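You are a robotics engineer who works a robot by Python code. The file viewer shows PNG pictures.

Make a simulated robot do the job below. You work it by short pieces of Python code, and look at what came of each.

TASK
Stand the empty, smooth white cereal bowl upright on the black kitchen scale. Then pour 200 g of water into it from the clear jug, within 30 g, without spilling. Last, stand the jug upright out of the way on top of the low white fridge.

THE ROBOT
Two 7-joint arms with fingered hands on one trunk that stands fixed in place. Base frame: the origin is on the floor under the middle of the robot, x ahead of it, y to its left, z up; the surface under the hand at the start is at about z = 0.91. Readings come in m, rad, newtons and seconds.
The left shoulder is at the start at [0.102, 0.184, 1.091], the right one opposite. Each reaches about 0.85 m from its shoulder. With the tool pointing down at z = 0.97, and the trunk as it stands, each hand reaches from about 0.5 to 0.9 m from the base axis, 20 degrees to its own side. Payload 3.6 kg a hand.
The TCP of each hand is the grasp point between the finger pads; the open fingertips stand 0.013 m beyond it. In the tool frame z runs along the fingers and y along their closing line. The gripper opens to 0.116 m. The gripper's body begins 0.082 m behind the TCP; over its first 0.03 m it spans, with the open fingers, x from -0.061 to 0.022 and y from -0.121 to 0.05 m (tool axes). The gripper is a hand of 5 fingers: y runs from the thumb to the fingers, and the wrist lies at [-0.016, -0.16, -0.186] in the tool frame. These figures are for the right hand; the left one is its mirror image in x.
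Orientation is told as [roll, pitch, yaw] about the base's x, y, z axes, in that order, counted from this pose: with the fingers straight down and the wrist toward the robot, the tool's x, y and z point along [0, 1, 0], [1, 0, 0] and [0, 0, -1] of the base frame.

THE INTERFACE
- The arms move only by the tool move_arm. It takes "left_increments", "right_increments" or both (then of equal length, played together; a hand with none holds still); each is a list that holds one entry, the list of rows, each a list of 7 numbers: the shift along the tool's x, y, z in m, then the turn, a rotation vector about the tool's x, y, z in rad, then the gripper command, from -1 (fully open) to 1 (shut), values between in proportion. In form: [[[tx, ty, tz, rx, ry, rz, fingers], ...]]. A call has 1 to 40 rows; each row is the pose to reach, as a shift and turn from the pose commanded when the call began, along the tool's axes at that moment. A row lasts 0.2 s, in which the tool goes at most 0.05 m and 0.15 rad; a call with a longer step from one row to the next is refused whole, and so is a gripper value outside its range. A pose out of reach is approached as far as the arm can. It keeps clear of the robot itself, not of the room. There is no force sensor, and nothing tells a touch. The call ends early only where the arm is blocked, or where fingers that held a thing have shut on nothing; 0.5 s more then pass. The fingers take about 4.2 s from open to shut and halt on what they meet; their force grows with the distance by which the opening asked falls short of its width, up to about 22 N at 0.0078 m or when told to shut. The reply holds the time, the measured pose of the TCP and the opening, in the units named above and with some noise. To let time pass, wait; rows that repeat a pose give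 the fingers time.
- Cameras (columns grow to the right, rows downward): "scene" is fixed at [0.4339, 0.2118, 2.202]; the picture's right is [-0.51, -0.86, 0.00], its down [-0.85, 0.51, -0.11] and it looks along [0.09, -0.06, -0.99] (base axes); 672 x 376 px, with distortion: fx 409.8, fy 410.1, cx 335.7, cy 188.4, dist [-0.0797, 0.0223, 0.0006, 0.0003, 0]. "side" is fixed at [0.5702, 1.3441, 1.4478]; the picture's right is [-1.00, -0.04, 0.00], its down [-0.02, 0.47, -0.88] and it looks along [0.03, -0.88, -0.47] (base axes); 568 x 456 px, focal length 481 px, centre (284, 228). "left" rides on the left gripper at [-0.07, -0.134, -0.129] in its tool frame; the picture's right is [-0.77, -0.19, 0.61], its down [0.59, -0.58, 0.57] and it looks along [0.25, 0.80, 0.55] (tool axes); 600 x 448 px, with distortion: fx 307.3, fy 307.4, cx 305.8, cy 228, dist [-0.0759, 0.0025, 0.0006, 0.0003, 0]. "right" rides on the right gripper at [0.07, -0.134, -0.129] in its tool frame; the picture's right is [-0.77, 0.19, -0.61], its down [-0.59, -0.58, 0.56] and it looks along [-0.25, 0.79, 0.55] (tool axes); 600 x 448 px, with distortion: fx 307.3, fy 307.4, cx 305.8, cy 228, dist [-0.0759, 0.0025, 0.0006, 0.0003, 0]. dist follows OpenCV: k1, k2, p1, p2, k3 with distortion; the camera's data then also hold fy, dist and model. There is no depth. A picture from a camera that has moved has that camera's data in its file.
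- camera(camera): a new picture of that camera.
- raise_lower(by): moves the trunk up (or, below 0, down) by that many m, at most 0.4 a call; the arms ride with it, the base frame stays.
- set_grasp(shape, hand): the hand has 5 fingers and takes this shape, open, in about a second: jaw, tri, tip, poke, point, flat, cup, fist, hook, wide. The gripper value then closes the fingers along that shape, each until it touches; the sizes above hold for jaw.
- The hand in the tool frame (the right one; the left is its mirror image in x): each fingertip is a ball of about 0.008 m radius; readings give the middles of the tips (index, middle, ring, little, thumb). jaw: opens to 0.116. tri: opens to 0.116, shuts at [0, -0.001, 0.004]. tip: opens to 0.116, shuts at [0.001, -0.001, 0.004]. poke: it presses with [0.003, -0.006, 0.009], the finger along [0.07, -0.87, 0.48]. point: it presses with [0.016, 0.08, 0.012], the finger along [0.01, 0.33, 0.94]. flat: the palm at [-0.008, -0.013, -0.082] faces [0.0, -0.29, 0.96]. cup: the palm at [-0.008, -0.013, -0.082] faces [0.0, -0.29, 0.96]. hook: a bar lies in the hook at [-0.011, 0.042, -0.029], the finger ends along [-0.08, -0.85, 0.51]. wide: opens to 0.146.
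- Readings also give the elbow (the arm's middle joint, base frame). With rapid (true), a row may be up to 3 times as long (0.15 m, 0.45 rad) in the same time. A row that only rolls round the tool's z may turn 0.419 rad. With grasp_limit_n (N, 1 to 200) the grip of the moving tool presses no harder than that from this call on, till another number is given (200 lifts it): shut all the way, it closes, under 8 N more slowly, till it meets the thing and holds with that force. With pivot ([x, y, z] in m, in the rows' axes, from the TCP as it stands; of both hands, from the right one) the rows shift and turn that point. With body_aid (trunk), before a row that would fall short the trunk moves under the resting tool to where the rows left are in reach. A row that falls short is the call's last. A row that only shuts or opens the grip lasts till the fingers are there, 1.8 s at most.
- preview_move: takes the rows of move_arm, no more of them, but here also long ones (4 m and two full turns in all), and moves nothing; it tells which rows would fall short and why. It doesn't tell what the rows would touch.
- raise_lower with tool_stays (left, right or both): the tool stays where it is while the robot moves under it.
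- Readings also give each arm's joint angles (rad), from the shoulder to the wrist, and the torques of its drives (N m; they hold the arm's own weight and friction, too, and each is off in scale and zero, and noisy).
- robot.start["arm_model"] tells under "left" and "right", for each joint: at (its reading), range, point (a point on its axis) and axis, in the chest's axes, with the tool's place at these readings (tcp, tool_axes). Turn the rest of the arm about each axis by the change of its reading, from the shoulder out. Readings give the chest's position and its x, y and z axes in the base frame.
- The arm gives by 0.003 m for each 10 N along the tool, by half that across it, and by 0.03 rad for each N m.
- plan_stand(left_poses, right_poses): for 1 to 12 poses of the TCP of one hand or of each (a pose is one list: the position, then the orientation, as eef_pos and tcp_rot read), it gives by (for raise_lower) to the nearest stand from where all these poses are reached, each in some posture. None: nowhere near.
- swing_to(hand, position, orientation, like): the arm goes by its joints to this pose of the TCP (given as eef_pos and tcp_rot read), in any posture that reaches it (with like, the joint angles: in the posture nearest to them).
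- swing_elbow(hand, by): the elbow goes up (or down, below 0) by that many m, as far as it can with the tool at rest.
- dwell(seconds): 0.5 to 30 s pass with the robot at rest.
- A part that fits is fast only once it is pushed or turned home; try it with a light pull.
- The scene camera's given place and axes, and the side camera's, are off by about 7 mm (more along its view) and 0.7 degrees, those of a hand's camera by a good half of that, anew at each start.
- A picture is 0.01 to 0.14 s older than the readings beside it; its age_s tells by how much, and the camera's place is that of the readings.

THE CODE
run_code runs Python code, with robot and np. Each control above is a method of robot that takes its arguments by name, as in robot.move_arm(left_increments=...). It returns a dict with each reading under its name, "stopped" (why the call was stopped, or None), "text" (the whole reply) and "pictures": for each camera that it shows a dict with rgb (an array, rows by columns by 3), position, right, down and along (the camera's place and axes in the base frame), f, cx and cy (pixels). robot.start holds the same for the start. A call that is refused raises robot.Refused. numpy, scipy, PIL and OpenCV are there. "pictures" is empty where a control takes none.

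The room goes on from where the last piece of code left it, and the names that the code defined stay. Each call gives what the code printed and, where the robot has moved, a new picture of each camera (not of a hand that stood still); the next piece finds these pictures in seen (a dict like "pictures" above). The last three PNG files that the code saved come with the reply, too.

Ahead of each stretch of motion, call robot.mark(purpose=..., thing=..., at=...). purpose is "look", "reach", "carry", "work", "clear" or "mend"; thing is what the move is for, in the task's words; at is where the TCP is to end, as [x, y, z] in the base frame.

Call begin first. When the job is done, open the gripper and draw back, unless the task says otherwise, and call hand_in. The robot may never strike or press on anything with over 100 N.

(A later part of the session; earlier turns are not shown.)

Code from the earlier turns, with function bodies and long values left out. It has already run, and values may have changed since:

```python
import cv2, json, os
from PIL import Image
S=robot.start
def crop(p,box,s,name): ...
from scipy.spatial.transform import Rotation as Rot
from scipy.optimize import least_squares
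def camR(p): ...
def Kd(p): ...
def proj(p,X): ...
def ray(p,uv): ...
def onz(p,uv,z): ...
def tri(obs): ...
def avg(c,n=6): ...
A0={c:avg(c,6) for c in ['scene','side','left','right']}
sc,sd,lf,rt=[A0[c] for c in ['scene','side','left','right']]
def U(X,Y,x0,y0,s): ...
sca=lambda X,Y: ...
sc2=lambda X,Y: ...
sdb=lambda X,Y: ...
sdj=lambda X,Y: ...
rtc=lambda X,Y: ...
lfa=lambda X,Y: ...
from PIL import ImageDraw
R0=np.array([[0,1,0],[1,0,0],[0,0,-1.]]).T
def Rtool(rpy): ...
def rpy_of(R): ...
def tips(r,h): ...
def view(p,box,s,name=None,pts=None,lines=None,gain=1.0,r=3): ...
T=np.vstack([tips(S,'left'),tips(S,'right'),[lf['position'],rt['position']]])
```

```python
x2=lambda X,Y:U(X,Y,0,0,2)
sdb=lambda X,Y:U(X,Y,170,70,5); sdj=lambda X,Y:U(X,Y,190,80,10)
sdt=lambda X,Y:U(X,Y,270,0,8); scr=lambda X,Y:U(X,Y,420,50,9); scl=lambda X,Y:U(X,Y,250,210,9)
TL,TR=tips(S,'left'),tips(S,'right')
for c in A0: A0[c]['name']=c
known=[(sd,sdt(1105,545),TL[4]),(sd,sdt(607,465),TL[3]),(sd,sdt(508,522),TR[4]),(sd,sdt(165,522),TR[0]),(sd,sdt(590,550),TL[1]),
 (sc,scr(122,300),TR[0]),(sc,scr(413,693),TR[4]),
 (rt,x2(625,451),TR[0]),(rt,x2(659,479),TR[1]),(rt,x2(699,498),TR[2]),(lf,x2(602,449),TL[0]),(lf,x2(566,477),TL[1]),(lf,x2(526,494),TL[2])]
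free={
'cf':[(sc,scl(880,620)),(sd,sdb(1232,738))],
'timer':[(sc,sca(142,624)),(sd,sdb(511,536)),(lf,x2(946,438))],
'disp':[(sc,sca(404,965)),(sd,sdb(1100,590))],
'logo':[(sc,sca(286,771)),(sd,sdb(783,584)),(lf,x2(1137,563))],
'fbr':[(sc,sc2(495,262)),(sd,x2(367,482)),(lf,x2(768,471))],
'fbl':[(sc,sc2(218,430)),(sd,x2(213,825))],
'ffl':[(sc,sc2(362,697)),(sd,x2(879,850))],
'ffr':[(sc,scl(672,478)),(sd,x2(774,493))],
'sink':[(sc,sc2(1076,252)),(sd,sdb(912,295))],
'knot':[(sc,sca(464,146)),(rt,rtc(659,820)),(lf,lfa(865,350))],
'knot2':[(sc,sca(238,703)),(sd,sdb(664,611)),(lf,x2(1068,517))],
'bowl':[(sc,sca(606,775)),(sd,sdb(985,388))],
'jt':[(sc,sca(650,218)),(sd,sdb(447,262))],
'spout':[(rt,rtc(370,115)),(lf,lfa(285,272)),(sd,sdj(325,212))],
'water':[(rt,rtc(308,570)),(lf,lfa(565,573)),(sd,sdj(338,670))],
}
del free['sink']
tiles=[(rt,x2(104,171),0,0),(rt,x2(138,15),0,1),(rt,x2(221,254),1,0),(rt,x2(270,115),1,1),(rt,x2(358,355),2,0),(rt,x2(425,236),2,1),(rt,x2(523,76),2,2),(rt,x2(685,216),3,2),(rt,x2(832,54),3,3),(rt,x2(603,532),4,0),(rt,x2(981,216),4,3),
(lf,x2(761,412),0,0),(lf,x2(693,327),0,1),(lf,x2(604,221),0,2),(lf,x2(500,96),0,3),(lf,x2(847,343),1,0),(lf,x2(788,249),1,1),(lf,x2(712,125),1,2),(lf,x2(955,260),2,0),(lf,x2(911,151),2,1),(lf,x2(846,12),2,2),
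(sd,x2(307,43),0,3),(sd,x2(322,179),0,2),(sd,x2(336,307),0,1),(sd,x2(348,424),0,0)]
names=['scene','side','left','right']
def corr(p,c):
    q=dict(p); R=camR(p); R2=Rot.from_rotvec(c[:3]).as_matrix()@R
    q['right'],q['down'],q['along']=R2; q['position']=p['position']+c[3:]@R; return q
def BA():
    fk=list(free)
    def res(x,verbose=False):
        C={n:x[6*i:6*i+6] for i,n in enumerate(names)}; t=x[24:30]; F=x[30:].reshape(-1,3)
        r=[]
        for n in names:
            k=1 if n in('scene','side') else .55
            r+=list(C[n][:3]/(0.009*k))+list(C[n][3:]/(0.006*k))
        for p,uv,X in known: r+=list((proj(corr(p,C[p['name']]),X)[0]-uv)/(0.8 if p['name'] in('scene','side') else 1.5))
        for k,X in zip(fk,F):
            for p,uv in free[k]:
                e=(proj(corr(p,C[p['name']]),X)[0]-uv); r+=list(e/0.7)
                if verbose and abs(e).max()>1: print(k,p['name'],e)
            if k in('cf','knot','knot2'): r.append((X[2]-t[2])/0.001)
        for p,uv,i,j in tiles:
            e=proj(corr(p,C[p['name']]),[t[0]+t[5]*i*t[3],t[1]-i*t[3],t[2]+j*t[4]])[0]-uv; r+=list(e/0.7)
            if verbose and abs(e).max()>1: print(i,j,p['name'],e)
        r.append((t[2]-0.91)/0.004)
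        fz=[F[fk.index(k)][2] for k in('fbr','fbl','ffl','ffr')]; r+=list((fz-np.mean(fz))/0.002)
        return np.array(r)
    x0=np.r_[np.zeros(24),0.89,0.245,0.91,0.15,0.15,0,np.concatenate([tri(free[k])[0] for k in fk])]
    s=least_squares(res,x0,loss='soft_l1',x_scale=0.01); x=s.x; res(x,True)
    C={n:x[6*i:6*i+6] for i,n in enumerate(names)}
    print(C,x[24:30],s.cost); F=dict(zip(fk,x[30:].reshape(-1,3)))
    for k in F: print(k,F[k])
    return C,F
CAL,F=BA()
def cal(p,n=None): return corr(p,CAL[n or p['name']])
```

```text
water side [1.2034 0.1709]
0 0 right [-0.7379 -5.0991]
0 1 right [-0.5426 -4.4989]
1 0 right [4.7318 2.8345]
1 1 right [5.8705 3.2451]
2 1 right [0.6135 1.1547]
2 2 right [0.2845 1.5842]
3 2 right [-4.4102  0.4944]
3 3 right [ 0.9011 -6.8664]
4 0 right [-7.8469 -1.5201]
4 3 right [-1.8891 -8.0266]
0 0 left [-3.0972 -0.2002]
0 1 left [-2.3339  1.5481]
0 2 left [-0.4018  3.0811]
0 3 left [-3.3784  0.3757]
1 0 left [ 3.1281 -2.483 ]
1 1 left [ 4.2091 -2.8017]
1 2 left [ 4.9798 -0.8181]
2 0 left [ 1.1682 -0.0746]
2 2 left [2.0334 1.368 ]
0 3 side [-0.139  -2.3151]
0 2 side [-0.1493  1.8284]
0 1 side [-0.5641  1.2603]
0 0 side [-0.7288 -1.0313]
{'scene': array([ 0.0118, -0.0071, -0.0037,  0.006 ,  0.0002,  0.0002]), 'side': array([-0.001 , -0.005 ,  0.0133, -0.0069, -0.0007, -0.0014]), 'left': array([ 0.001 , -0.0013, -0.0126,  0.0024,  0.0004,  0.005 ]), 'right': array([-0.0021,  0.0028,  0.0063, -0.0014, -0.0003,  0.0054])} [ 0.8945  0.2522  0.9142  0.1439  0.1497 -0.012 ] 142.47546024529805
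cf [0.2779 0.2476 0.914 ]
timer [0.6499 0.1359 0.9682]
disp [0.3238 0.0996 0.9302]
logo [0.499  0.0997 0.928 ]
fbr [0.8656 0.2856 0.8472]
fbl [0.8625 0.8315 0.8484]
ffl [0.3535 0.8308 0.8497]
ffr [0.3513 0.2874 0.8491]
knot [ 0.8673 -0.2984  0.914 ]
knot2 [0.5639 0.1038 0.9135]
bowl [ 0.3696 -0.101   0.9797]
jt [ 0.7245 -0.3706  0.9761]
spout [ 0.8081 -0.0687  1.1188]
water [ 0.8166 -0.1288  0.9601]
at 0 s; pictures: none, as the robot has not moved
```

```python
def BA():
    fk=list(free)
    def res(x,verbose=False):
        C={n:x[6*i:6*i+6] for i,n in enumerate(names)}; t=x[24:34]; F=x[34:].reshape(-1,3)
        r=[]
        for n in names:
            k=1 if n in('scene','side') else .55
            r+=list(C[n][:3]/(0.009*k))+list(C[n][3:]/(0.006*k))
        for p,uv,X in known:
            e=(proj(corr(p,C[p['name']]),X)[0]-uv); r+=list(e/(0.8 if p['name'] in('scene','side') else 1.5))
            if verbose and abs(e).max()>1: print('known',p['name'],e)
        for k,X in zip(fk,F):
            for p,uv in free[k]:
                e=(proj(corr(p,C[p['name']]),X)[0]-uv); r+=list(e/0.7)
                if verbose and abs(e).max()>1: print(k,p['name'],e)
            if k in('cf','knot','knot2'): r.append((X[2]-t[6])/0.001)
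        for p,uv,i,j in tiles:
            e=proj(corr(p,C[p['name']]),[t[0],t[1+i],t[6+j]])[0]-uv; r+=list(e/0.7)
            if verbose and abs(e).max()>1: print(i,j,p['name'],e)
        r.append((t[6]-0.91)/0.004)
        fz=[F[fk.index(k)][2] for k in('fbr','fbl','ffl','ffr')]; r+=list((fz-np.mean(fz))/0.002)
        return np.array(r)
    x0=np.r_[np.zeros(24),0.89,0.245-0.15*np.arange(5),0.91+0.15*np.arange(4),np.concatenate([tri(free[k])[0] for k in fk])]
    s=least_squares(res,x0,loss='soft_l1',x_scale=0.01); x=s.x; res(x,True)
    C={n:x[6*i:6*i+6] for i,n in enumerate(names)}
    print(C,x[24:34],s.cost); F=dict(zip(fk,x[34:].reshape(-1,3)))
    for k in F: print(k,F[k])
    return C,F
CAL,F=BA()
view(sd,(330,130,410,210),12,'a.png');view(sc,(320,160,465,265),8,'b.png');
```

```text
known left [-0.2475 -1.1339]
known left [0.2441 1.2543]
water side [1.0664 0.374 ]
1 0 right [-0.0309  1.3504]
1 2 left [-0.4819  1.0438]
{'scene': array([ 0.0108, -0.0058, -0.0041,  0.0067,  0.0008,  0.0004]), 'side': array([-0.0001, -0.0032,  0.0107, -0.0058, -0.0024, -0.0006]), 'left': array([ 0.0002,  0.0008, -0.0124,  0.0027,  0.0002,  0.0059]), 'right': array([ 0.0022,  0.0002, -0.0052, -0.0023, -0.0014,  0.0016])} [ 0.895   0.2476  0.1187 -0.0343 -0.1878 -0.3425  0.9129  1.0649  1.2178  1.3602] 24.909156102311563
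cf [0.2791 0.2476 0.9129]
timer [0.6508 0.1367 0.9691]
disp [0.325  0.1001 0.9299]
logo [0.5003 0.1005 0.9286]
fbr [0.8664 0.2862 0.8487]
fbl [0.8634 0.8308 0.85  ]
ffl [0.3549 0.8309 0.8509]
ffr [0.3527 0.2882 0.8499]
knot [ 0.8692 -0.2987  0.9125]
knot2 [0.5657 0.1042 0.9126]
bowl [ 0.3706 -0.1006  0.9792]
jt [ 0.7252 -0.37    0.9764]
spout [ 0.8093 -0.0683  1.1196]
water [ 0.8176 -0.128   0.9604]
at 0 s; pictures: a.png, b.png
```

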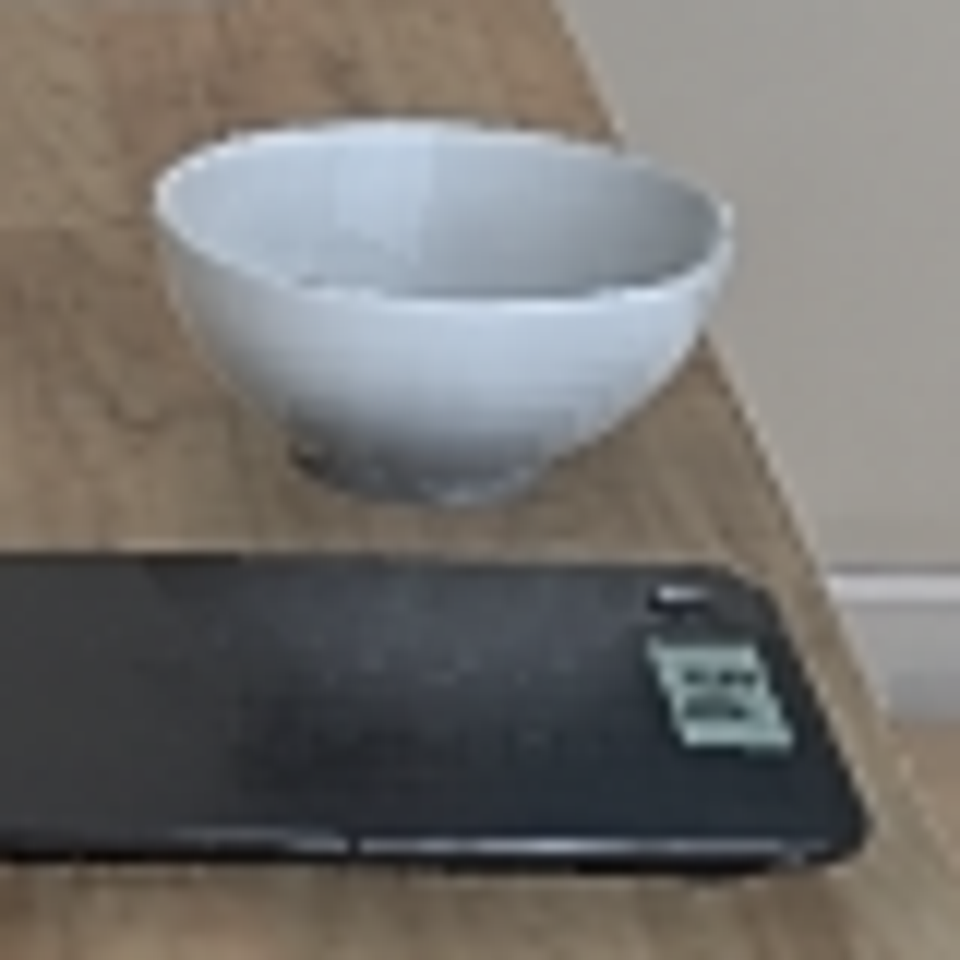

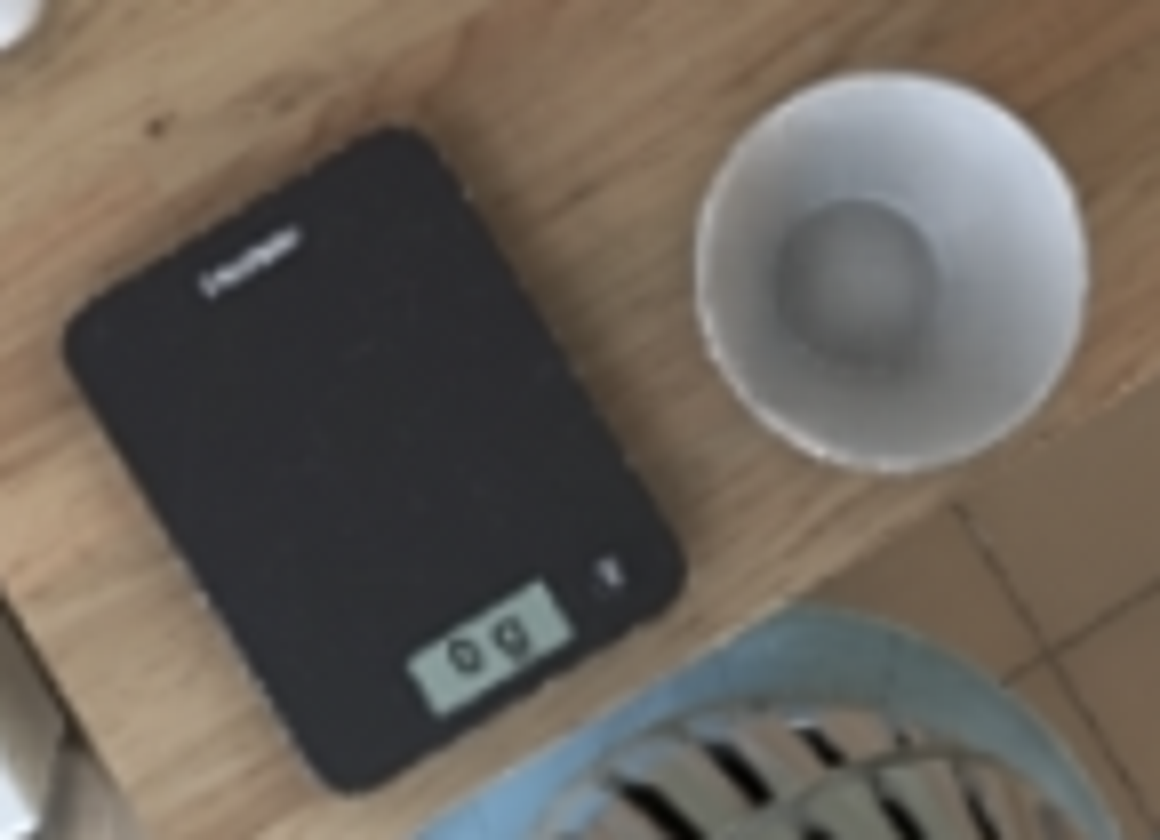

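```python
SC,SD,LF,RT=[cal(p) for p in (sc,sd,lf,rt)]
ZC=0.9128
def circ(c,r,z,n=72):
    a=np.linspace(0,2*np.pi,n+1); return np.c_[c[0]+r*np.cos(a),c[1]+r*np.sin(a),np.full(n+1,z)]
def fitcirc(obs,x0):
    def res(x):
        out=[]
        for p,uvs in obs:
            q=proj(p,circ(x[:2],x[3],x[2],720))
            for uv in uvs:
                out.append(cv2.pointPolygonTest(q.astype(np.float32),(float(uv[0]),float(uv[1])),True))
        return out
    s=least_squares(res,x0,diff_step=1e-3,x_scale=0.01); return s.x,np.round(s.fun,1)
b1=[U(*q,320,160,8) for q in[(890,72),(1087,272),(892,471),(696,270),(1030,132),(752,132),(752,410),(1030,412)]]
b2=[U(*q,330,130,12) for q in[(154,200),(734,225),(400,120),(460,308),(620,150),(250,135)]]
print(fitcirc([(SC,b1),(SD,b2)],[0.37,-0.1,0.979,0.074]))
print('scale',[onz(SC,U(*q,320,160,8),0.929) for q in[(48,330),(412,108),(705,590),(337,815),(490,648),(608,573)]])
w=[(RT,[rtc(*q) for q in[(155,520),(250,440),(457,610),(375,700),(385,492),(225,648)]]),(LF,[lfa(*q) for q in[(379,615),(630,460),(750,525),(480,686),(480,497),(650,632)]]),(SD,[sdj(*q) for q in[(163,678),(511,668),(340,617),(335,722)]])]
print('water',fitcirc(w,[0.817,-0.128,0.96,0.055]))
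rim=[(RT,[rtc(*q) for q in[(600,172),(680,255),(702,320),(650,365),(560,338),(500,297)]]),(LF,[lfa(*q) for q in[(623,60),(570,23),(470,38),(340,110),(560,148),(480,192)]]),(SD,[sdj(*q) for q in[(150,175),(475,165),(310,131)]]),(SC,[sca(*q) for q in[(411,180),(395,222),(350,243)]])]
print('rim',fitcirc(rim,[0.817,-0.128,1.12,0.05]))
```

```text
(array([ 0.3708, -0.1005,  0.9796,  0.0746]), array([-0.3,  0.1, -0.2,  0.1, -0.2,  0.2, -0.2,  0.3,  0.2,  0.1, -0.1, -0.3, -0.1,  0. ]))
scale [array([0.5189, 0.1818, 0.929 ]), array([0.5201, 0.0149, 0.929 ]), array([0.3011, 0.0158, 0.929 ]), array([0.3015, 0.1827, 0.929 ]), array([0.3254, 0.0989, 0.929 ]), array([0.3263, 0.0446, 0.929 ])]
water (array([ 0.8204, -0.1281,  0.9616,  0.0554]), array([-0.4,  0.3,  0.1, -0.6,  0.6, -0.5, -0. ,  0.3,  0.3, -0.2, -1.1,  1.1, -0.2,  0.3,  0. ,  0.5]))
rim (array([ 0.8224, -0.1306,  1.1196,  0.0485]), array([-0.2, -0.3,  0.1,  0.4,  0.2,  0.2, -0.1,  0.2, -0.3,  0.5, -0.9, -0.2,  0. , -0.5, -0.1, -0.2,  0.1,  0.8]))
at 0 s; pictures: none, as the robot has not moved
```

```python
def rect(p,O,ex,ey,xr,yr,s,grid=0.02,enh=False):
    xs=np.arange(xr[0],xr[1],1/s); ys=np.arange(yr[1],yr[0],-1/s)
    G=np.array(O)+xs[None,:,None]*np.array(ex)+ys[:,None,None]*np.array(ey)
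    K,d=Kd(p); Xc=(G-p['position'])@camR(p).T; x=Xc[...,0]/Xc[...,2]; y=Xc[...,1]/Xc[...,2]; r2=x*x+y*y
    k=1+d[0]*r2+d[1]*r2*r2; u=K[0,0]*(x*k+2*d[2]*x*y+d[3]*(r2+2*x*x))+K[0,2]; v=K[1,1]*(y*k+d[2]*(r2+2*y*y)+2*d[3]*x*y)+K[1,2]
    a=cv2.remap(np.asarray(p['rgb'],np.float32),u.astype(np.float32),v.astype(np.float32),cv2.INTER_CUBIC)
    if enh:
        b=cv2.GaussianBlur(a,(0,0),s*0.008); a=b+(a-b)*3.5
    im=Image.fromarray(np.clip(a,0,255).astype(np.uint8)); dr=ImageDraw.Draw(im)
    if grid:
        for gx in np.arange(np.ceil(xr[0]/grid),xr[1]/grid)*grid:
            dr.text(((gx-xr[0])*s-8,0),'%d'%round(gx*1000),fill=(255,0,0))
            for gy in np.arange(np.ceil(yr[0]/grid),yr[1]/grid)*grid:
                X=(gx-xr[0])*s;Y=(yr[1]-gy)*s; dr.line([X-3,Y,X+3,Y],fill=(255,0,0));dr.line([X,Y-3,X,Y+3],fill=(255,0,0))
                dr.text((0,Y-5),'%d'%round(gy*1000),fill=(255,0,0))
    return im
JC=np.array([0.821,-0.129,ZC]); sdir=np.array([-0.17,0.985,0]); sdir/=np.linalg.norm(sdir)
rect(RT,JC,-sdir,[0,0,1],(-0.09,0.14),(-0.04,0.24),3500,enh=True).save('a.png')
rect(LF,JC,-sdir,[0,0,1],(-0.09,0.14),(-0.04,0.24),3500,enh=True).save('b.png')
v=JC-SD['position'];v[2]=0;v/=np.linalg.norm(v); print(v)
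rect(SD,JC,np.cross(v,[0,0,1]),[0,0,1],(-0.09,0.09),(-0.04,0.24),3500,enh=True).save('c.png')
```

```text
[ 0.1641 -0.9864  0.    ]
at 0 s; pictures: a.png, b.png, c.png
```

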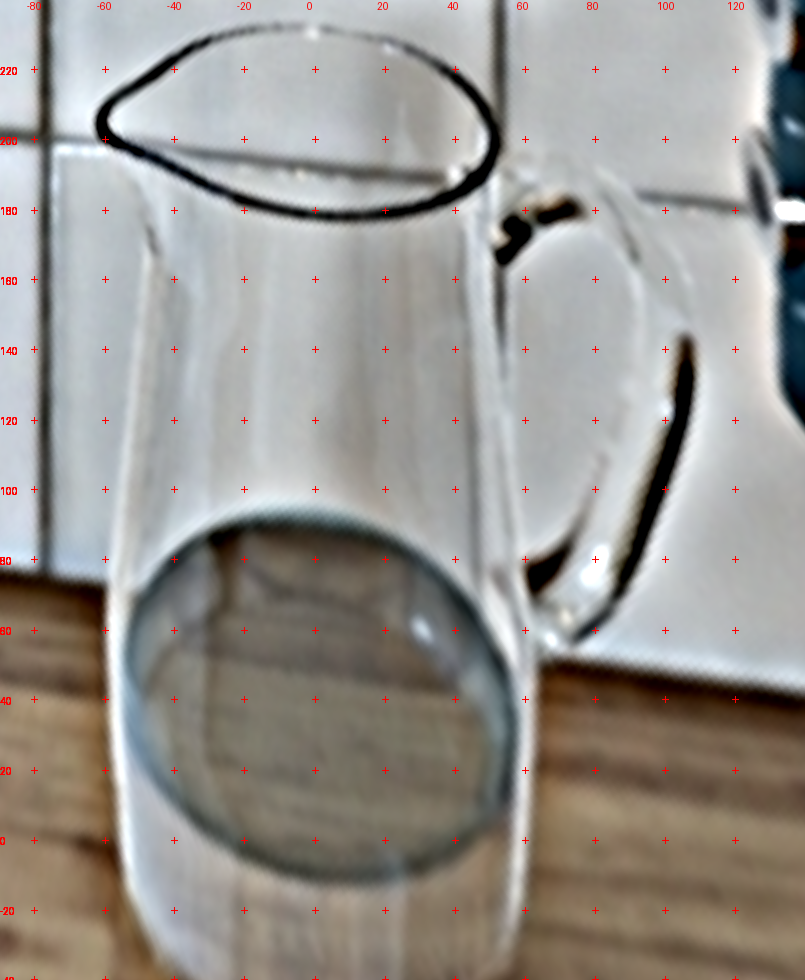

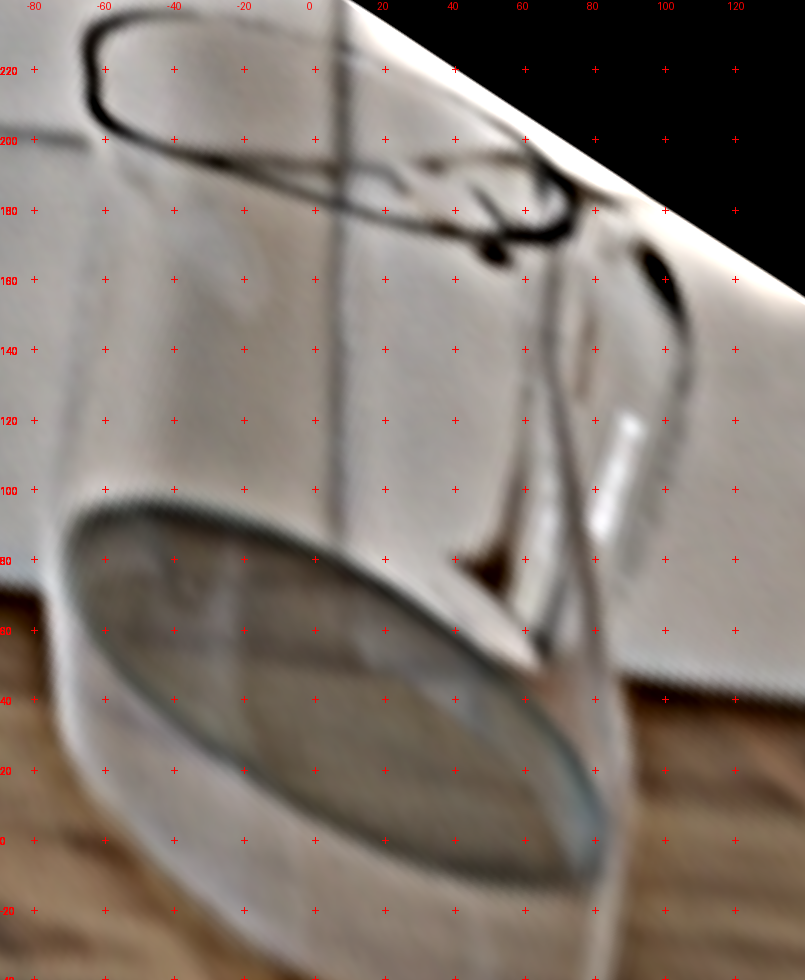

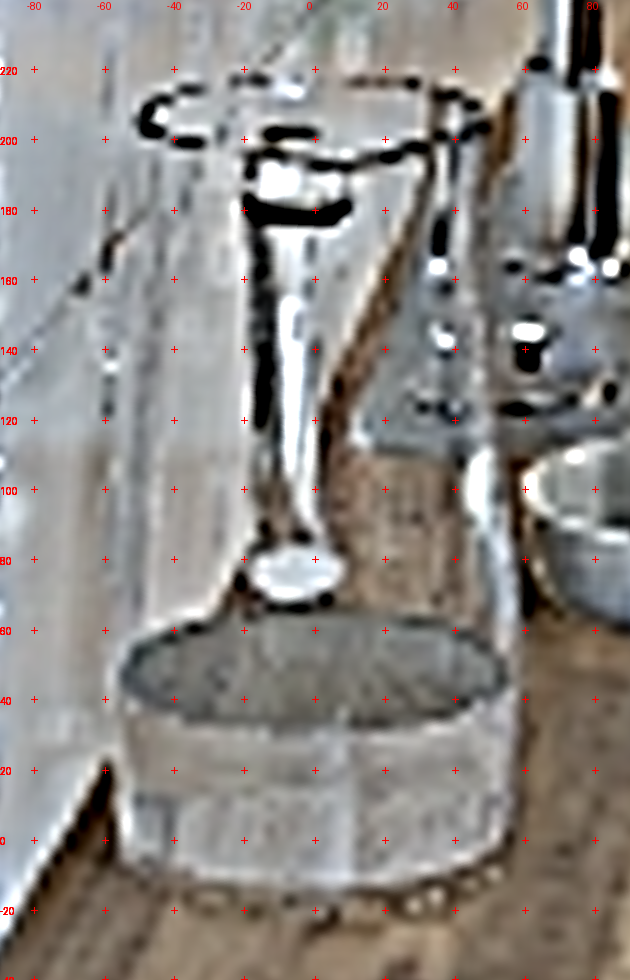

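```python
AM=S['arm_model']
def chest(r): return np.array(r['chest position']),np.array(r['chest axes']).T
def fk(h,q,ch):
    m=AM[h]; R=np.eye(3); t=np.zeros(3); pts=[]; axs=[]
    for i in range(7):
        a=np.array(m['axis'][i]);a=a/np.linalg.norm(a); p=np.array(m['point'][i])
        pts.append(R@p+t); axs.append(R@a)
        Ri=cv2.Rodrigues(a*(q[i]-m['at'][i]))[0]; t=t+R@(p-Ri@p); R=R@Ri
    P=R@np.array(m['tcp'])+t; Rt=R@np.array(m['tool_axes']).T
    c,C=ch; return C@P+c,C@Rt,np.array(pts)@C.T+c,np.array(axs)@C.T
CH=chest(S)
for h in('left','right'):
    P,R,pts,axs=fk(h,S[h+'_joint angles'],CH); print(P,rpy_of(R),'\n',pts,(pts[5]-P)@R,axs[6]@R)
def ik(h,P,R,q0,ch,w=1e-3):
    lo,hi=np.array(AM[h]['range']).T; q0=np.clip(q0,lo+1e-3,hi-1e-3)
    def res(q):
        p,r,_,_=fk(h,q,ch); return np.r_[p-P,0.3*cv2.Rodrigues(r@R.T)[0].ravel(),w*(q-q0)]
    s=least_squares(res,q0,bounds=(lo,hi),max_nfev=60); return s.x,np.linalg.norm(s.fun[:6])
def az(a): a=np.radians(a); return np.array([np.cos(a),np.sin(a),0])
Z=np.array([0,0,1.])
def Rside(phi,xup):
    x=Z*xup; z=az(phi); return np.c_[x,np.cross(z,x),z]
for phi in(-20,-30,-40,-50):
    R=Rside(phi,-1); P=JC+0.02*az(phi)+Z*0.13
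    q,e=ik('left',P,R,[1.5,0.3,-0.5,0.5,0,0,0],CH)
    try: ps=robot.plan_stand(left_poses=[list(P)+list(rpy_of(R))])['text']
    except Exception as ex: ps=repr(ex)
    print(phi,q,e,fk('left',q,CH)[2][[3,5]],ps)
```

```text
[0.4244 0.3041 1.2866] [0.0001 0.0002 0.0004] 
 [[0.0783 0.1248 1.0681]
 [0.1016 0.1844 1.0912]
 [0.1306 0.2677 1.1224]
 [0.2049 0.4501 1.2212]
 [0.2306 0.4248 1.3109]
 [0.2644 0.3201 1.4729]
 [0.3052 0.3201 1.4361]] [ 0.0161 -0.1601 -0.1863] [-0.0001 -0.7431 -0.6691]
[ 0.5472 -0.2102  1.2081] [-0.0001 -0.0001  0.    ] 
 [[ 0.0782 -0.1244  1.0681]
 [ 0.1019 -0.1857  1.0854]
 [ 0.1677 -0.2505  1.1008]
 [ 0.3293 -0.3876  1.1612]
 [ 0.3626 -0.3474  1.2425]
 [ 0.3871 -0.2264  1.3945]
 [ 0.428  -0.2264  1.3577]] [-0.0163 -0.1601 -0.1863] [0.0001 0.7431 0.6692]
-20 [ 1.7694 -0.2705 -0.3548  0.188   2.1696  1.1269 -0.002 ] 0.04231624009410509 [[ 0.3482 -0.0064  1.0594]
 [ 0.5761 -0.183   1.0328]] by: None
-30 [ 1.7522 -0.3004  0.239   0.1878  1.5708  0.9232 -0.0091] 0.015377864544156981 [[ 0.3533  0.0006  1.0576]
 [ 0.5851 -0.1704  1.0291]] by: None
-40 [ 1.5861 -0.4014  0.5827  0.5505  1.3459  0.6299 -0.2781] 3.031525343026922e-05 [[ 0.3395 -0.0022  1.0059]
 [ 0.5907 -0.1447  1.0266]] by: -0.1
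-50 [ 1.4174 -0.3823  0.4081  0.8217  1.8901  0.4625 -0.7441] 4.9092137145481715e-05 [[ 0.3335  0.0118  0.9654]
 [ 0.5915 -0.1046  1.0266]] by: -0.2
at 0 s; pictures: scene, side
```

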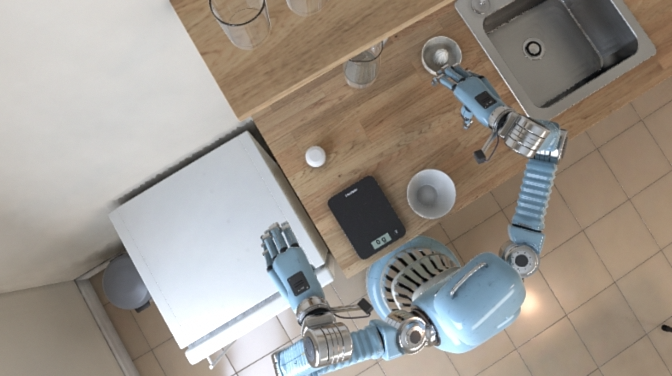

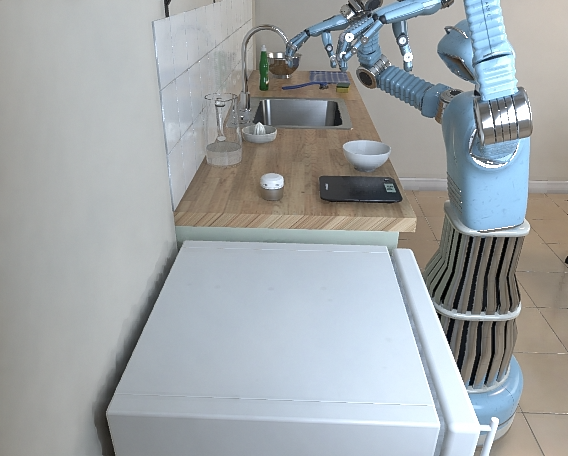

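```python
BC=np.array([0.3708,-0.1005,ZC])
prof=[(0.0746,0.0668),(0.0715,0.055),(0.067,0.044),(0.060,0.032),(0.050,0.02),(0.034,0.008),(0.032,0.0)]
view(SD,(335,132,400,180),16,'a.png',lines=[circ(BC,r,ZC+h) for r,h in prof])
def scan(h,P,R,ch=None,n=30,seed=0):
    ch=ch or CH; lo,hi=np.array(AM[h]['range']).T; rg=np.random.default_rng(seed); out=[]
    for i in range(n):
        q,e=ik(h,P,R,lo+(hi-lo)*rg.uniform(.1,.9,7),ch)
        if e<1e-3: out.append((q,fk(h,q,ch)[2][3],np.min(np.minimum(q-lo,hi-q))))
    out.sort(key=lambda o:-o[2]); return out
def Rbowl(rho,gam):
    o=az(rho);g=np.radians(gam); y=-o*np.cos(g)+Z*np.sin(g); z=-o*np.sin(g)-Z*np.cos(g); return np.c_[np.cross(y,z),y,z]
def show(t,h,P,R,k=5):
    print(t,P,'wrist',P+R@np.array([-.016 if h=='right' else .016,-.16,-.186]))
    for q,e,m in scan(h,P,R)[:k]: print('   ',np.round(q,2),np.round(e,2),round(m,2))
show('bowl','right',BC+az(-90)*.063+Z*.043,Rbowl(-90,33))
show('bowl2','right',np.array([.44,.1,.929])+az(-90)*.063+Z*.043,Rbowl(-90,33))
show('jug','right',JC+az(-22)*.02+Z*.11,Rside(-22,-1),10)
```

```text
bowl [ 0.3708 -0.1635  0.9558] wrist [ 0.3868 -0.399   1.0247]
    [ 0.12  1.41  0.06  2.01 -0.35  1.13  1.7 ] [ 0.12 -0.5   1.02] 0.51
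    [ 0.15  1.23  0.16  2.01 -0.54  1.22  1.89] [ 0.12 -0.49  0.96] 0.5
    [ 0.19  1.11  0.23  2.01 -0.65  1.29  2.01] [ 0.12 -0.47  0.93] 0.5
    [ 0.22  1.01  0.28  2.01 -0.73  1.36  2.09] [ 0.13 -0.46  0.91] 0.5
    [ 0.23  0.98  0.3   2.01 -0.76  1.39  2.12] [ 0.13 -0.45  0.9 ] 0.5
bowl2 [0.44  0.037 0.972] wrist [ 0.456  -0.1985  1.0409]
    [ 0.71  0.36  0.02  2.03  1.67 -1.42 -0.59] [ 0.27 -0.27  0.83] 0.48
    [ 0.72  0.5  -0.07  2.04  1.75 -1.27 -0.61] [ 0.27 -0.31  0.85] 0.48
    [ 0.78  0.82 -0.32  2.04 -1.15  0.94  2.42] [ 0.28 -0.38  0.91] 0.47
    [ 0.78  0.82 -0.33  2.04 -1.15  0.94  2.42] [ 0.28 -0.38  0.91] 0.47
    [ 0.79  0.85 -0.35  2.04  2.02 -0.91 -0.74] [ 0.28 -0.39  0.91] 0.47
jug [ 0.8395 -0.1365  1.0228] wrist [ 0.6072 -0.2152  1.0388]
    [ 1.23  0.86 -0.76  1.32  0.53 -0.22 -0.87] [ 0.36 -0.35  1.  ] 1.19
    [ 1.25  0.88 -0.8   1.32  0.46 -0.21 -0.77] [ 0.36 -0.35  1.01] 1.19
    [ 1.35  0.95 -1.01  1.33  0.   -0.18 -0.16] [ 0.36 -0.36  1.04] 1.19
    [ 1.4   0.97 -1.11  1.33 -0.25 -0.19  0.16] [ 0.36 -0.36  1.05] 1.18
    [ 1.52  1.01 -1.34  1.33 -0.61 -0.24  0.67] [ 0.36 -0.36  1.08] 1.18
    [ 1.09  0.63 -0.32  1.31  0.87 -0.42 -1.6 ] [ 0.35 -0.31  0.94] 1.03
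    [ 1.08  0.61 -0.3   1.31  0.87 -0.43 -1.62] [ 0.35 -0.31  0.94] 1.02
    [ 1.68  1.02 -1.6   1.33 -0.81 -0.33  1.03] [ 0.36 -0.35  1.11] 0.96
    [ 1.75  1.02 -1.72  1.33 -0.86 -0.37  1.15] [ 0.37 -0.35  1.13] 0.84
    [ 1.05  0.39  0.02  1.31  0.85 -0.62 -1.94] [ 0.35 -0.26  0.91] 0.79
at 0 s; pictures: a.png
```

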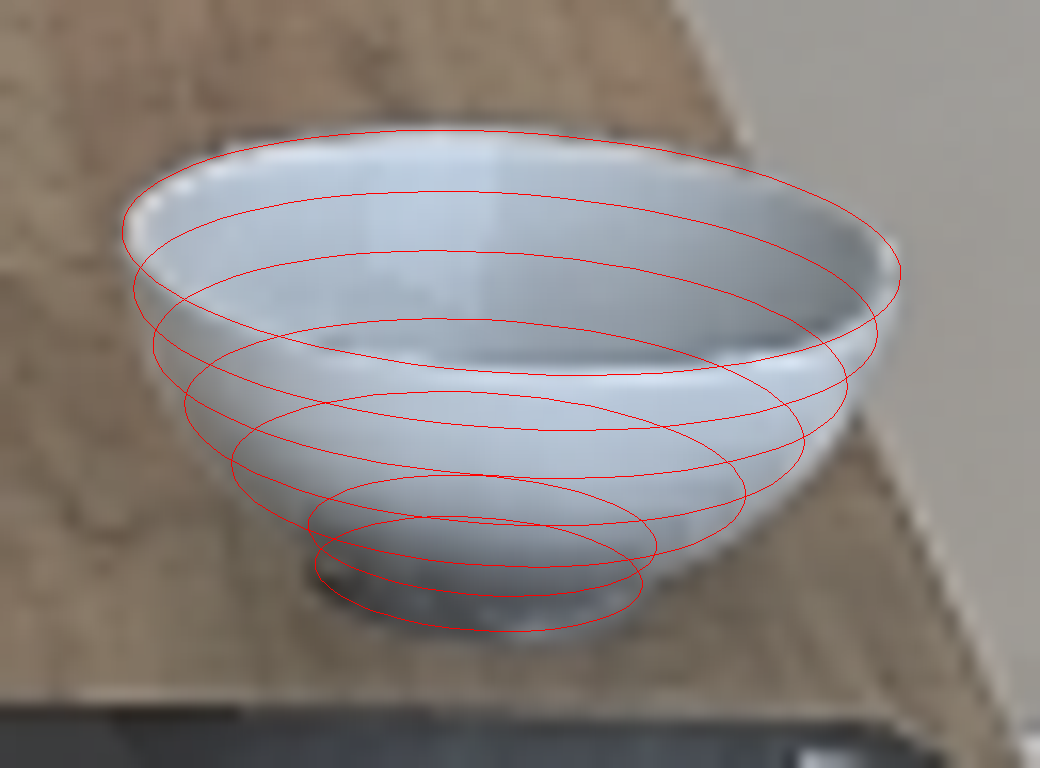

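```python
from scipy.spatial.transform import Slerp
from scipy.interpolate import PchipInterpolator
CMD={h:[fk(h,S[h+'_joint angles'],CH)[0]*0.5+0.5*np.array(S[h+'_eef_pos']),R0.copy(),-1.0] for h in('left','right')}
LAST=S
def G(gap,mx=0.116): return float(np.clip(1-2*gap/mx,-1,1))
def path(start,wps,v=0.04,w=0.12,smooth=3,ramp=2.5):
    # poses through way points, corners rounded, eased at both ends
    W=[start]+list(wps); L=[0]
    for a,b in zip(W,W[1:]):
        L.append(L[-1]+max(np.linalg.norm(b[0]-a[0])/v,Rot.from_matrix(a[1].T@b[1]).magnitude()/w,0.3))
    L=np.array(L); n=int(np.ceil(L[-1]+ramp))
    sp=np.minimum(1,np.minimum(np.arange(1,n+1),np.arange(n,0,-1))/(ramp+1e-9+0.5)); s=np.cumsum(sp)/sp.sum()*L[-1]
    sl=Slerp(L,Rot.from_matrix([x[1] for x in W])); Ps=np.array([x[0] for x in W]); gs=[x[2] for x in W]; out=[]
    for t in s:
        t=min(t,L[-1]); hw=min(smooth/2,t,L[-1]-t); ts=np.clip(np.linspace(t-hw,t+hw,9),0,L[-1])
        out.append([np.array([np.interp(ts,L,Ps[:,k]).mean() for k in range(3)]),sl(ts).mean().as_matrix(),float(np.interp(t,L,gs))])
    return out
def rows(h,poses):
    P,R,_=CMD[h]; return [[float(x) for x in np.r_[(p-P)@R,Rot.from_matrix(R.T@r).as_rotvec(),g]] for p,r,g in poses]
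def preview(**kw): return robot.preview_move(**{h+'_increments':[rows(h,p)] for h,p in kw.items()})
def status(r,hs):
    print('t',r['time'],'stopped',r['stopped'],'chest',r['chest position'])
    for h in hs:
        print(h,'pos',r[h+'_eef_pos'],'err',np.array(r[h+'_eef_pos'])-CMD[h][0],'rerr',Rot.from_matrix(Rtool(r[h+'_tcp_rot'])@CMD[h][1].T).as_rotvec(),'gap',r[h+'_finger_gap'],'\n  q',r[h+'_joint angles'],'elbow',r[h+'_elbow'],'\n  tau',r[h+'_joint torques'],'\n  tips',r[h+'_fingertips'])
def go(left=None,right=None,quiet=False,**kw):
    global LAST
    d={h:p for h,p in(('left',left),('right',right)) if p is not None}
    n=max(len(p) for p in d.values()); d={h:p+[p[-1]]*(n-len(p)) for h,p in d.items()}
    r=robot.move_arm(**{h+'_increments':[rows(h,p)] for h,p in d.items()},**kw); LAST=r
    for h,p in d.items(): CMD[h]=list(p[-1])
    if r['stopped']: print(r['text'])
    if not quiet or r['stopped']: status(r,d)
    return r
def track(h,poses,q=None,ch=None,every=3):
    q=np.array(LAST[h+'_joint angles'] if q is None else q); ch=ch or chest(LAST)
    for i,(p,R,g) in enumerate(poses):
        q,e=ik(h,p,R,q,ch)
        if i%every==0 or i==len(poses)-1 or e>2e-3: pts=fk(h,q,ch)[2]; print(i,np.round(q,2),'el',np.round(pts[3],2),'wr',np.round(pts[5],2),'tcp',np.round(p,2),round(e,4))
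    return q
RB=Rbowl(-90,37); PB=BC+az(-90)*0.0668+Z*0.044-RB[:,2]*0.004
p1=path(CMD['right'],[[PB+Z*0.09,RB,G(0.05)]])
print(len(p1)); track('right',p1); r=preview(right=p1); print({k:v for k,v in r.items()})
```

```text
17
0 [ 1.65  1.15 -0.26  1.81  1.21 -2.    0.74] el [ 0.33 -0.39  1.15] wr [ 0.38 -0.23  1.39] tcp [ 0.54 -0.21  1.2 ] 0.0
3 [ 1.33  1.16  0.08  1.99  1.37 -1.85  0.62] el [ 0.31 -0.42  1.09] wr [ 0.35 -0.29  1.34] tcp [ 0.51 -0.2   1.18] 0.0
6 [ 1.03  1.02  0.43  2.1   1.54 -1.75  0.39] el [ 0.29 -0.42  1.01] wr [ 0.33 -0.34  1.28] tcp [ 0.48 -0.19  1.14] 0.0
9 [ 0.85  0.85  0.62  2.12  1.75 -1.71  0.11] el [ 0.28 -0.4   0.94] wr [ 0.34 -0.38  1.22] tcp [ 0.44 -0.19  1.11] 0.0
12 [ 0.75  0.66  0.7   2.09  1.96 -1.76 -0.15] el [ 0.27 -0.37  0.89] wr [ 0.36 -0.41  1.16] tcp [ 0.41 -0.18  1.08] 0.0
15 [ 0.69  0.55  0.69  2.03  2.14 -1.82 -0.37] el [ 0.26 -0.35  0.86] wr [ 0.38 -0.41  1.11] tcp [ 0.37 -0.17  1.05] 0.0
16 [ 0.68  0.54  0.68  2.02  2.17 -1.82 -0.4 ] el [ 0.26 -0.34  0.85] wr [ 0.39 -0.41  1.1 ] tcp [ 0.37 -0.17  1.05] 0.0
{'stopped': None, 'text': 'every row is in reach\nright fingertips at the last pose, as now bent (base frame): [[0.362, -0.114, 1.085], [0.381, -0.114, 1.085], [0.399, -0.117, 1.089], [0.415, -0.129, 1.105], [0.371, -0.221, 1.006]]', 'every row is in reach': '', 'right fingertips at the last pose, as now bent (base frame)': [[0.362, -0.114, 1.085], [0.381, -0.114, 1.085], [0.399, -0.117, 1.089], [0.415, -0.129, 1.105], [0.371, -0.221, 1.006]], 'pictures': {}}
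at 0 s; pictures: scene, side
```

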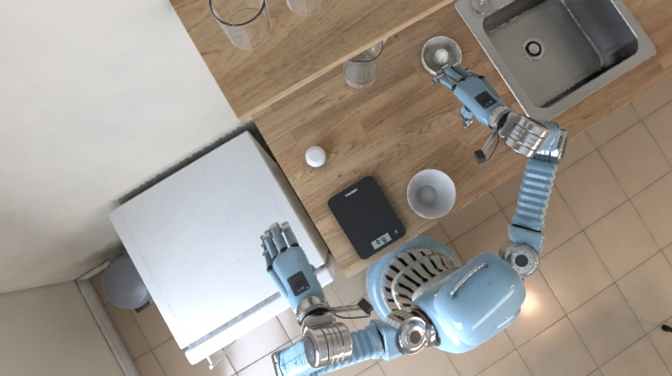

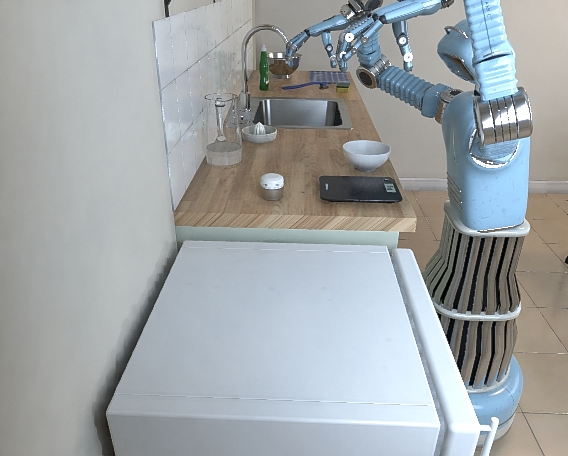

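```python
def pose(P,R): return [float(x) for x in np.r_[P,rpy_of(R)]]
pj=pose(JC+az(-22)*.022+Z*.11,Rside(-22,-1))
Rup=Rot.from_euler('y',-2.28).as_matrix()@R0
for z in(1.9,1.95,2.0,2.05,2.1,2.15,2.2):
    hp=pose([0.2,0.3,z],Rup)
    print(z,robot.plan_stand(left_poses=[hp])['text'],robot.plan_stand(left_poses=[hp],right_poses=[pj])['text'],robot.plan_stand(left_poses=[hp],right_poses=[[pj[0]+0.025]+pj[1:]])['text'])
```

```text
1.9 by: 0.2 by: 0.1 by: None
1.95 by: 0.2 by: 0.1 by: None
2.0 by: 0.3 by: None by: None
2.05 by: 0.3 by: None by: None
2.1 by: 0.4 by: None by: None
2.15 by: 0.4 by: None by: None
2.2 by: 0.4 by: None by: None
at 0 s; pictures: scene, side
```

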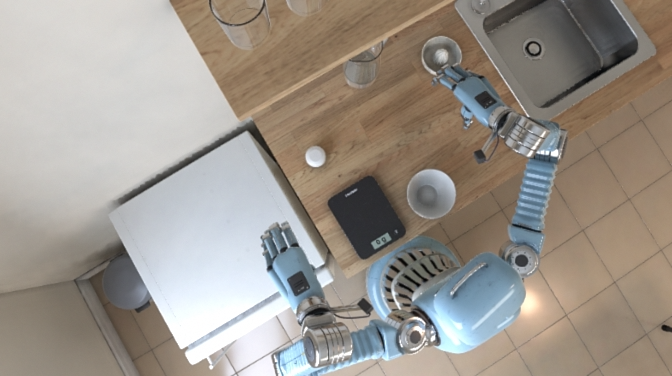

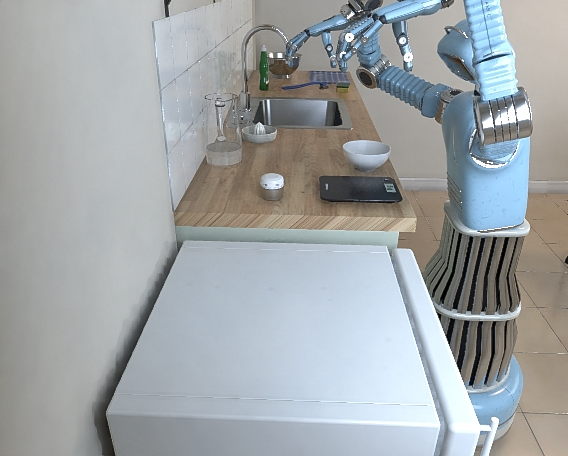

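```python
RHO=90
RB=Rbowl(RHO,37); PB=BC+az(RHO)*0.0668+Z*0.044-RB[:,2]*0.004
robot.mark(purpose='reach',thing='white cereal bowl',at=[float(x) for x in PB])
r=robot.raise_lower(by=0.07,tool_stays='both'); LAST=r; print(r['text'])
r=robot.set_grasp(shape='tri',hand='left'); LAST=r; status(r,['left','right']); CH=chest(r)
print(fk('left',r['left_joint angles'],CH)[2][1])
for rho in (90,110):
    Rb=Rbowl(rho,37); Pb=BC+az(rho)*0.0668+Z*0.044-Rb[:,2]*0.004
    show('bowl','left',Pb,Rb,8)
    p1=path(CMD['left'],[[Pb+Z*0.09,Rb,G(0.05)],[Pb,Rb,0],[Pb+Z*0.07,Rb,0],[Pb+[0.07,0.2,0.07],Rb,0],[Pb+[0.07,0.2,0.016],Rb,0]]); track('left',p1)
```

```text
time: 1.6
left_eef_pos: [0.4252, 0.3052, 1.2856]
left_tcp_rot: [0.0, 0.004, 0.001]
left_finger_gap: 0.1159
left_shape: jaw
left_fingertips: [[-0.0086, 0.0662, 0.0043], [0.0103, 0.0662, 0.0051], [0.0284, 0.0664, 0.0006], [0.044, 0.0659, -0.0204], [-0.0003, -0.0668, 0.0037]]
left_joint angles: [1.658, 1.81, -0.517, 1.934, 1.738, -1.667, 0.665]
left_joint torques: [6.17, 2.6, 5.21, -2.61, -0.76, 1.18, 0.08]
left_elbow: [0.1284, 0.4726, 1.2697]
right_eef_pos: [0.5482, -0.2096, 1.2079]
right_tcp_rot: [0.0, 0.001, 0.0]
right_finger_gap: 0.1159
right_shape: jaw
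right_fingertips: [[0.009, 0.0661, 0.0043], [-0.0097, 0.0658, 0.0049], [-0.0277, 0.0654, 0.0002], [-0.0438, 0.0658, -0.0201], [0.0001, -0.0677, 0.0048]]
right_joint angles: [1.412, 1.154, -0.312, 1.918, 1.154, -1.869, 0.803]
right_joint torques: [13.08, 5.69, 5.99, -0.06, -0.86, 1.03, 0.14]
right_elbow: [0.2998, -0.4077, 1.1852]
trunk travel left (down, up): [-0.334, 0.428]
chest position: [0.039, 0.0015, 1.1408]
chest axes: [[0.9917, 0.0, -0.1287], [0.0, 1.0, -0.0001], [0.1287, 0.0001, 0.9917]]
t 2.5 stopped None chest [0.0393, 0.0015, 1.1405]
left pos [0.4257, 0.3039, 1.2864] err [ 0.0006  0.0005 -0.0001] rerr [0.    0.001 0.   ] gap 0.1068 
  q [1.662, 1.808, -0.515, 1.934, 1.737, -1.669, 0.668] elbow [0.1311, 0.4764, 1.2725] 
  tau [6.72, 1.66, 4.91, -3.08, -0.79, 1.08, 0.02] 
  tips [[-0.0095, 0.0659, 0.0049], [0.0103, 0.0662, 0.0051], [0.0273, -0.0262, -0.0484], [0.0384, -0.0281, -0.051], [-0.0003, -0.0668, 0.0037]]
right pos [0.5482, -0.2097, 1.2083] err [0.0004 0.0003 0.0001] rerr [ 0.    -0.001  0.   ] gap 0.1159 
  q [1.414, 1.154, -0.312, 1.916, 1.155, -1.869, 0.803] elbow [0.2998, -0.4077, 1.1852] 
  tau [13.69, 5.35, 6.27, -0.49, -0.86, 0.99, 0.04] 
  tips [[0.009, 0.0661, 0.0043], [-0.0097, 0.0658, 0.0049], [-0.0277, 0.0654, 0.0002], [-0.0438, 0.0658, -0.0201], [0.0001, -0.0677, 0.0048]]
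[0.0813 0.1875 1.1563]
bowl [ 0.3708 -0.0313  0.96  ] wrist [0.3868 0.2084 1.0123]
    [ 0.33  0.29 -0.03  2.12  1.68 -1.38 -0.84] [0.16 0.27 0.85] 0.4
    [ 0.34  0.43 -0.12  2.12  1.75 -1.24 -0.86] [0.16 0.31 0.86] 0.4
    [ 0.33  0.19  0.04  2.12 -1.52  1.49  2.31] [0.16 0.25 0.84] 0.4
    [ 0.4   0.7  -0.32  2.12 -1.2   0.94  2.19] [0.18 0.38 0.91] 0.39
    [ 0.44  0.81 -0.41  2.12  2.04 -0.84 -1.02] [0.18 0.4  0.93] 0.39
    [ 0.43  0.8  -0.4   2.12 -1.11  0.84  2.13] [0.18 0.4  0.93] 0.39
    [ 0.45  0.82 -0.42  2.13 -1.08  0.82  2.11] [0.19 0.4  0.94] 0.39
    [ 0.56  1.   -0.62  2.13 -0.84  0.64  1.93] [0.2  0.43 0.99] 0.38
0 [ 1.64  1.84 -0.51  1.96  1.77 -1.61  0.66] el [0.12 0.48 1.27] wr [0.26 0.32 1.47] tcp [0.42 0.3  1.28] 0.0
3 [ 1.58  2.09 -0.69  2.19  2.03 -1.06  0.48] el [0.05 0.48 1.27] wr [0.25 0.32 1.4 ] tcp [0.41 0.24 1.24] 0.0
6 [ 1.58  2.17 -0.94  2.38  2.26 -0.61  0.11] el [0.03 0.47 1.27] wr [0.26 0.31 1.33] tcp [0.4  0.17 1.19] 0.0
9 [ 1.63  2.04 -1.27  2.47  2.64 -0.33 -0.57] el [0.07 0.48 1.26] wr [0.29 0.3  1.25] tcp [0.39 0.1  1.14] 0.0
12 [ 0.82  1.63 -0.6   2.4   2.76 -0.32 -1.02] el [0.16 0.49 1.18] wr [0.34 0.26 1.17] tcp [0.38 0.03 1.09] 0.0
15 [ 0.82  1.26 -0.76  2.25  2.62 -0.46 -1.26] el [0.23 0.46 1.08] wr [0.38 0.22 1.09] tcp [ 0.37 -0.02  1.03] 0.0
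18 [ 0.75  1.18 -0.78  2.19  2.59 -0.52 -1.35] el [0.22 0.45 1.05] wr [0.39 0.21 1.05] tcp [ 0.37 -0.03  1.  ] 0.0
21 [ 0.61  1.24 -0.48  2.07  2.66 -0.79 -1.32] el [0.19 0.47 1.06] wr [0.41 0.28 1.08] tcp [0.4  0.04 1.03] 0.0
24 [ 0.49  1.21 -0.27  1.76  2.68 -1.17 -1.38] el [0.17 0.47 1.04] wr [0.45 0.38 1.07] tcp [0.43 0.14 1.02] 0.0
27 [ 0.45  1.14 -0.27  1.61  2.63 -1.3  -1.47] el [0.17 0.46 1.02] wr [0.46 0.41 1.03] tcp [0.44 0.17 0.98] 0.0
bowl [ 0.3471 -0.0355  0.96  ] wrist [0.2802 0.1953 1.0123]
    [ 0.04  0.17 -0.06  2.47  1.29 -1.22 -0.67] [0.06 0.25 0.83] 0.04
    [ 0.06  0.34 -0.13  2.47  1.32 -1.06 -0.62] [0.07 0.29 0.84] 0.04
    [ 0.06  0.37 -0.15  2.47  1.32 -1.02 -0.6 ] [0.07 0.3  0.84] 0.04
    [ 0.08  0.47 -0.2   2.47  1.33 -0.92 -0.57] [0.08 0.33 0.86] 0.04
    [ 0.08  0.48 -0.2   2.47  1.33 -0.91 -0.57] [0.08 0.33 0.86] 0.04
    [ 0.07 -0.33  0.19  2.47 -1.97  1.74  2.3 ] [0.07 0.1  0.84] 0.04
    [ 0.14  0.71 -0.33  2.48 -1.81  0.66  2.66] [0.1  0.39 0.89] 0.04
    [ 1.89  1.08 -2.49  2.49  1.77  0.97 -0.56] [0.32 0.37 1.24] 0.02
0 [ 1.63  1.84 -0.51  1.98  1.77 -1.6   0.67] el [0.12 0.48 1.27] wr [0.26 0.32 1.46] tcp [0.42 0.29 1.28] 0.0
3 [ 1.6   2.13 -0.71  2.3   1.97 -0.99  0.58] el [0.03 0.47 1.27] wr [0.24 0.3  1.38] tcp [0.41 0.22 1.23] 0.0
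6 [ 0.96  2.44 -0.49  2.51  2.86 -0.22 -0.4 ] el [-0.01  0.42  1.34] wr [0.24 0.28 1.3 ] tcp [0.39 0.13 1.17] 0.0101
7 [ 0.85  2.29 -0.42  2.51  2.86 -0.16 -0.51] el [0.03 0.44 1.33] wr [0.26 0.27 1.27] tcp [0.38 0.1  1.15] 0.0248
8 [ 0.55  2.14 -0.18  2.51  2.86 -0.07 -0.65] el [0.08 0.46 1.31] wr [0.28 0.26 1.24] tcp [0.37 0.07 1.13] 0.0333
9 [-1.15  1.93  1.34  2.51  2.86  0.03 -0.98] el [0.1  0.48 1.25] wr [0.27 0.26 1.19] tcp [0.37 0.05 1.11] 0.0222
10 [-1.15  2.06  1.25  2.51  2.03  0.16 -0.25] el [0.14 0.47 1.25] wr [0.28 0.24 1.16] tcp [0.36 0.02 1.09] 0.0182
11 [-1.15  2.2   1.11  2.51  1.9   0.35 -0.26] el [0.18 0.45 1.26] wr [0.28 0.22 1.13] tcp [ 0.35 -0.01  1.07] 0.0112
12 [-1.15  2.33  0.98  2.51  1.88  0.53 -0.36] el [0.21 0.43 1.26] wr [0.28 0.2  1.09] tcp [ 0.35 -0.02  1.04] 0.0013
15 [-1.14  2.52  0.78  2.45  1.77  0.76 -0.36] el [0.25 0.4  1.26] wr [0.28 0.2  1.05] tcp [ 0.35 -0.03  1.  ] 0.0
18 [-0.91  2.25  0.61  2.38  1.31  0.64  0.16] el [0.18 0.44 1.27] wr [0.3  0.27 1.08] tcp [0.37 0.03 1.03] 0.0
21 [-0.77  2.14  0.36  2.1   0.84  0.86  0.61] el [0.15 0.46 1.27] wr [0.34 0.37 1.08] tcp [0.41 0.14 1.02] 0.0
24 [-1.03  2.26  0.42  1.94  0.9   1.05  0.48] el [0.18 0.45 1.26] wr [0.35 0.4  1.03] tcp [0.42 0.16 0.98] 0.0
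at 3 s; pictures: scene, side
```

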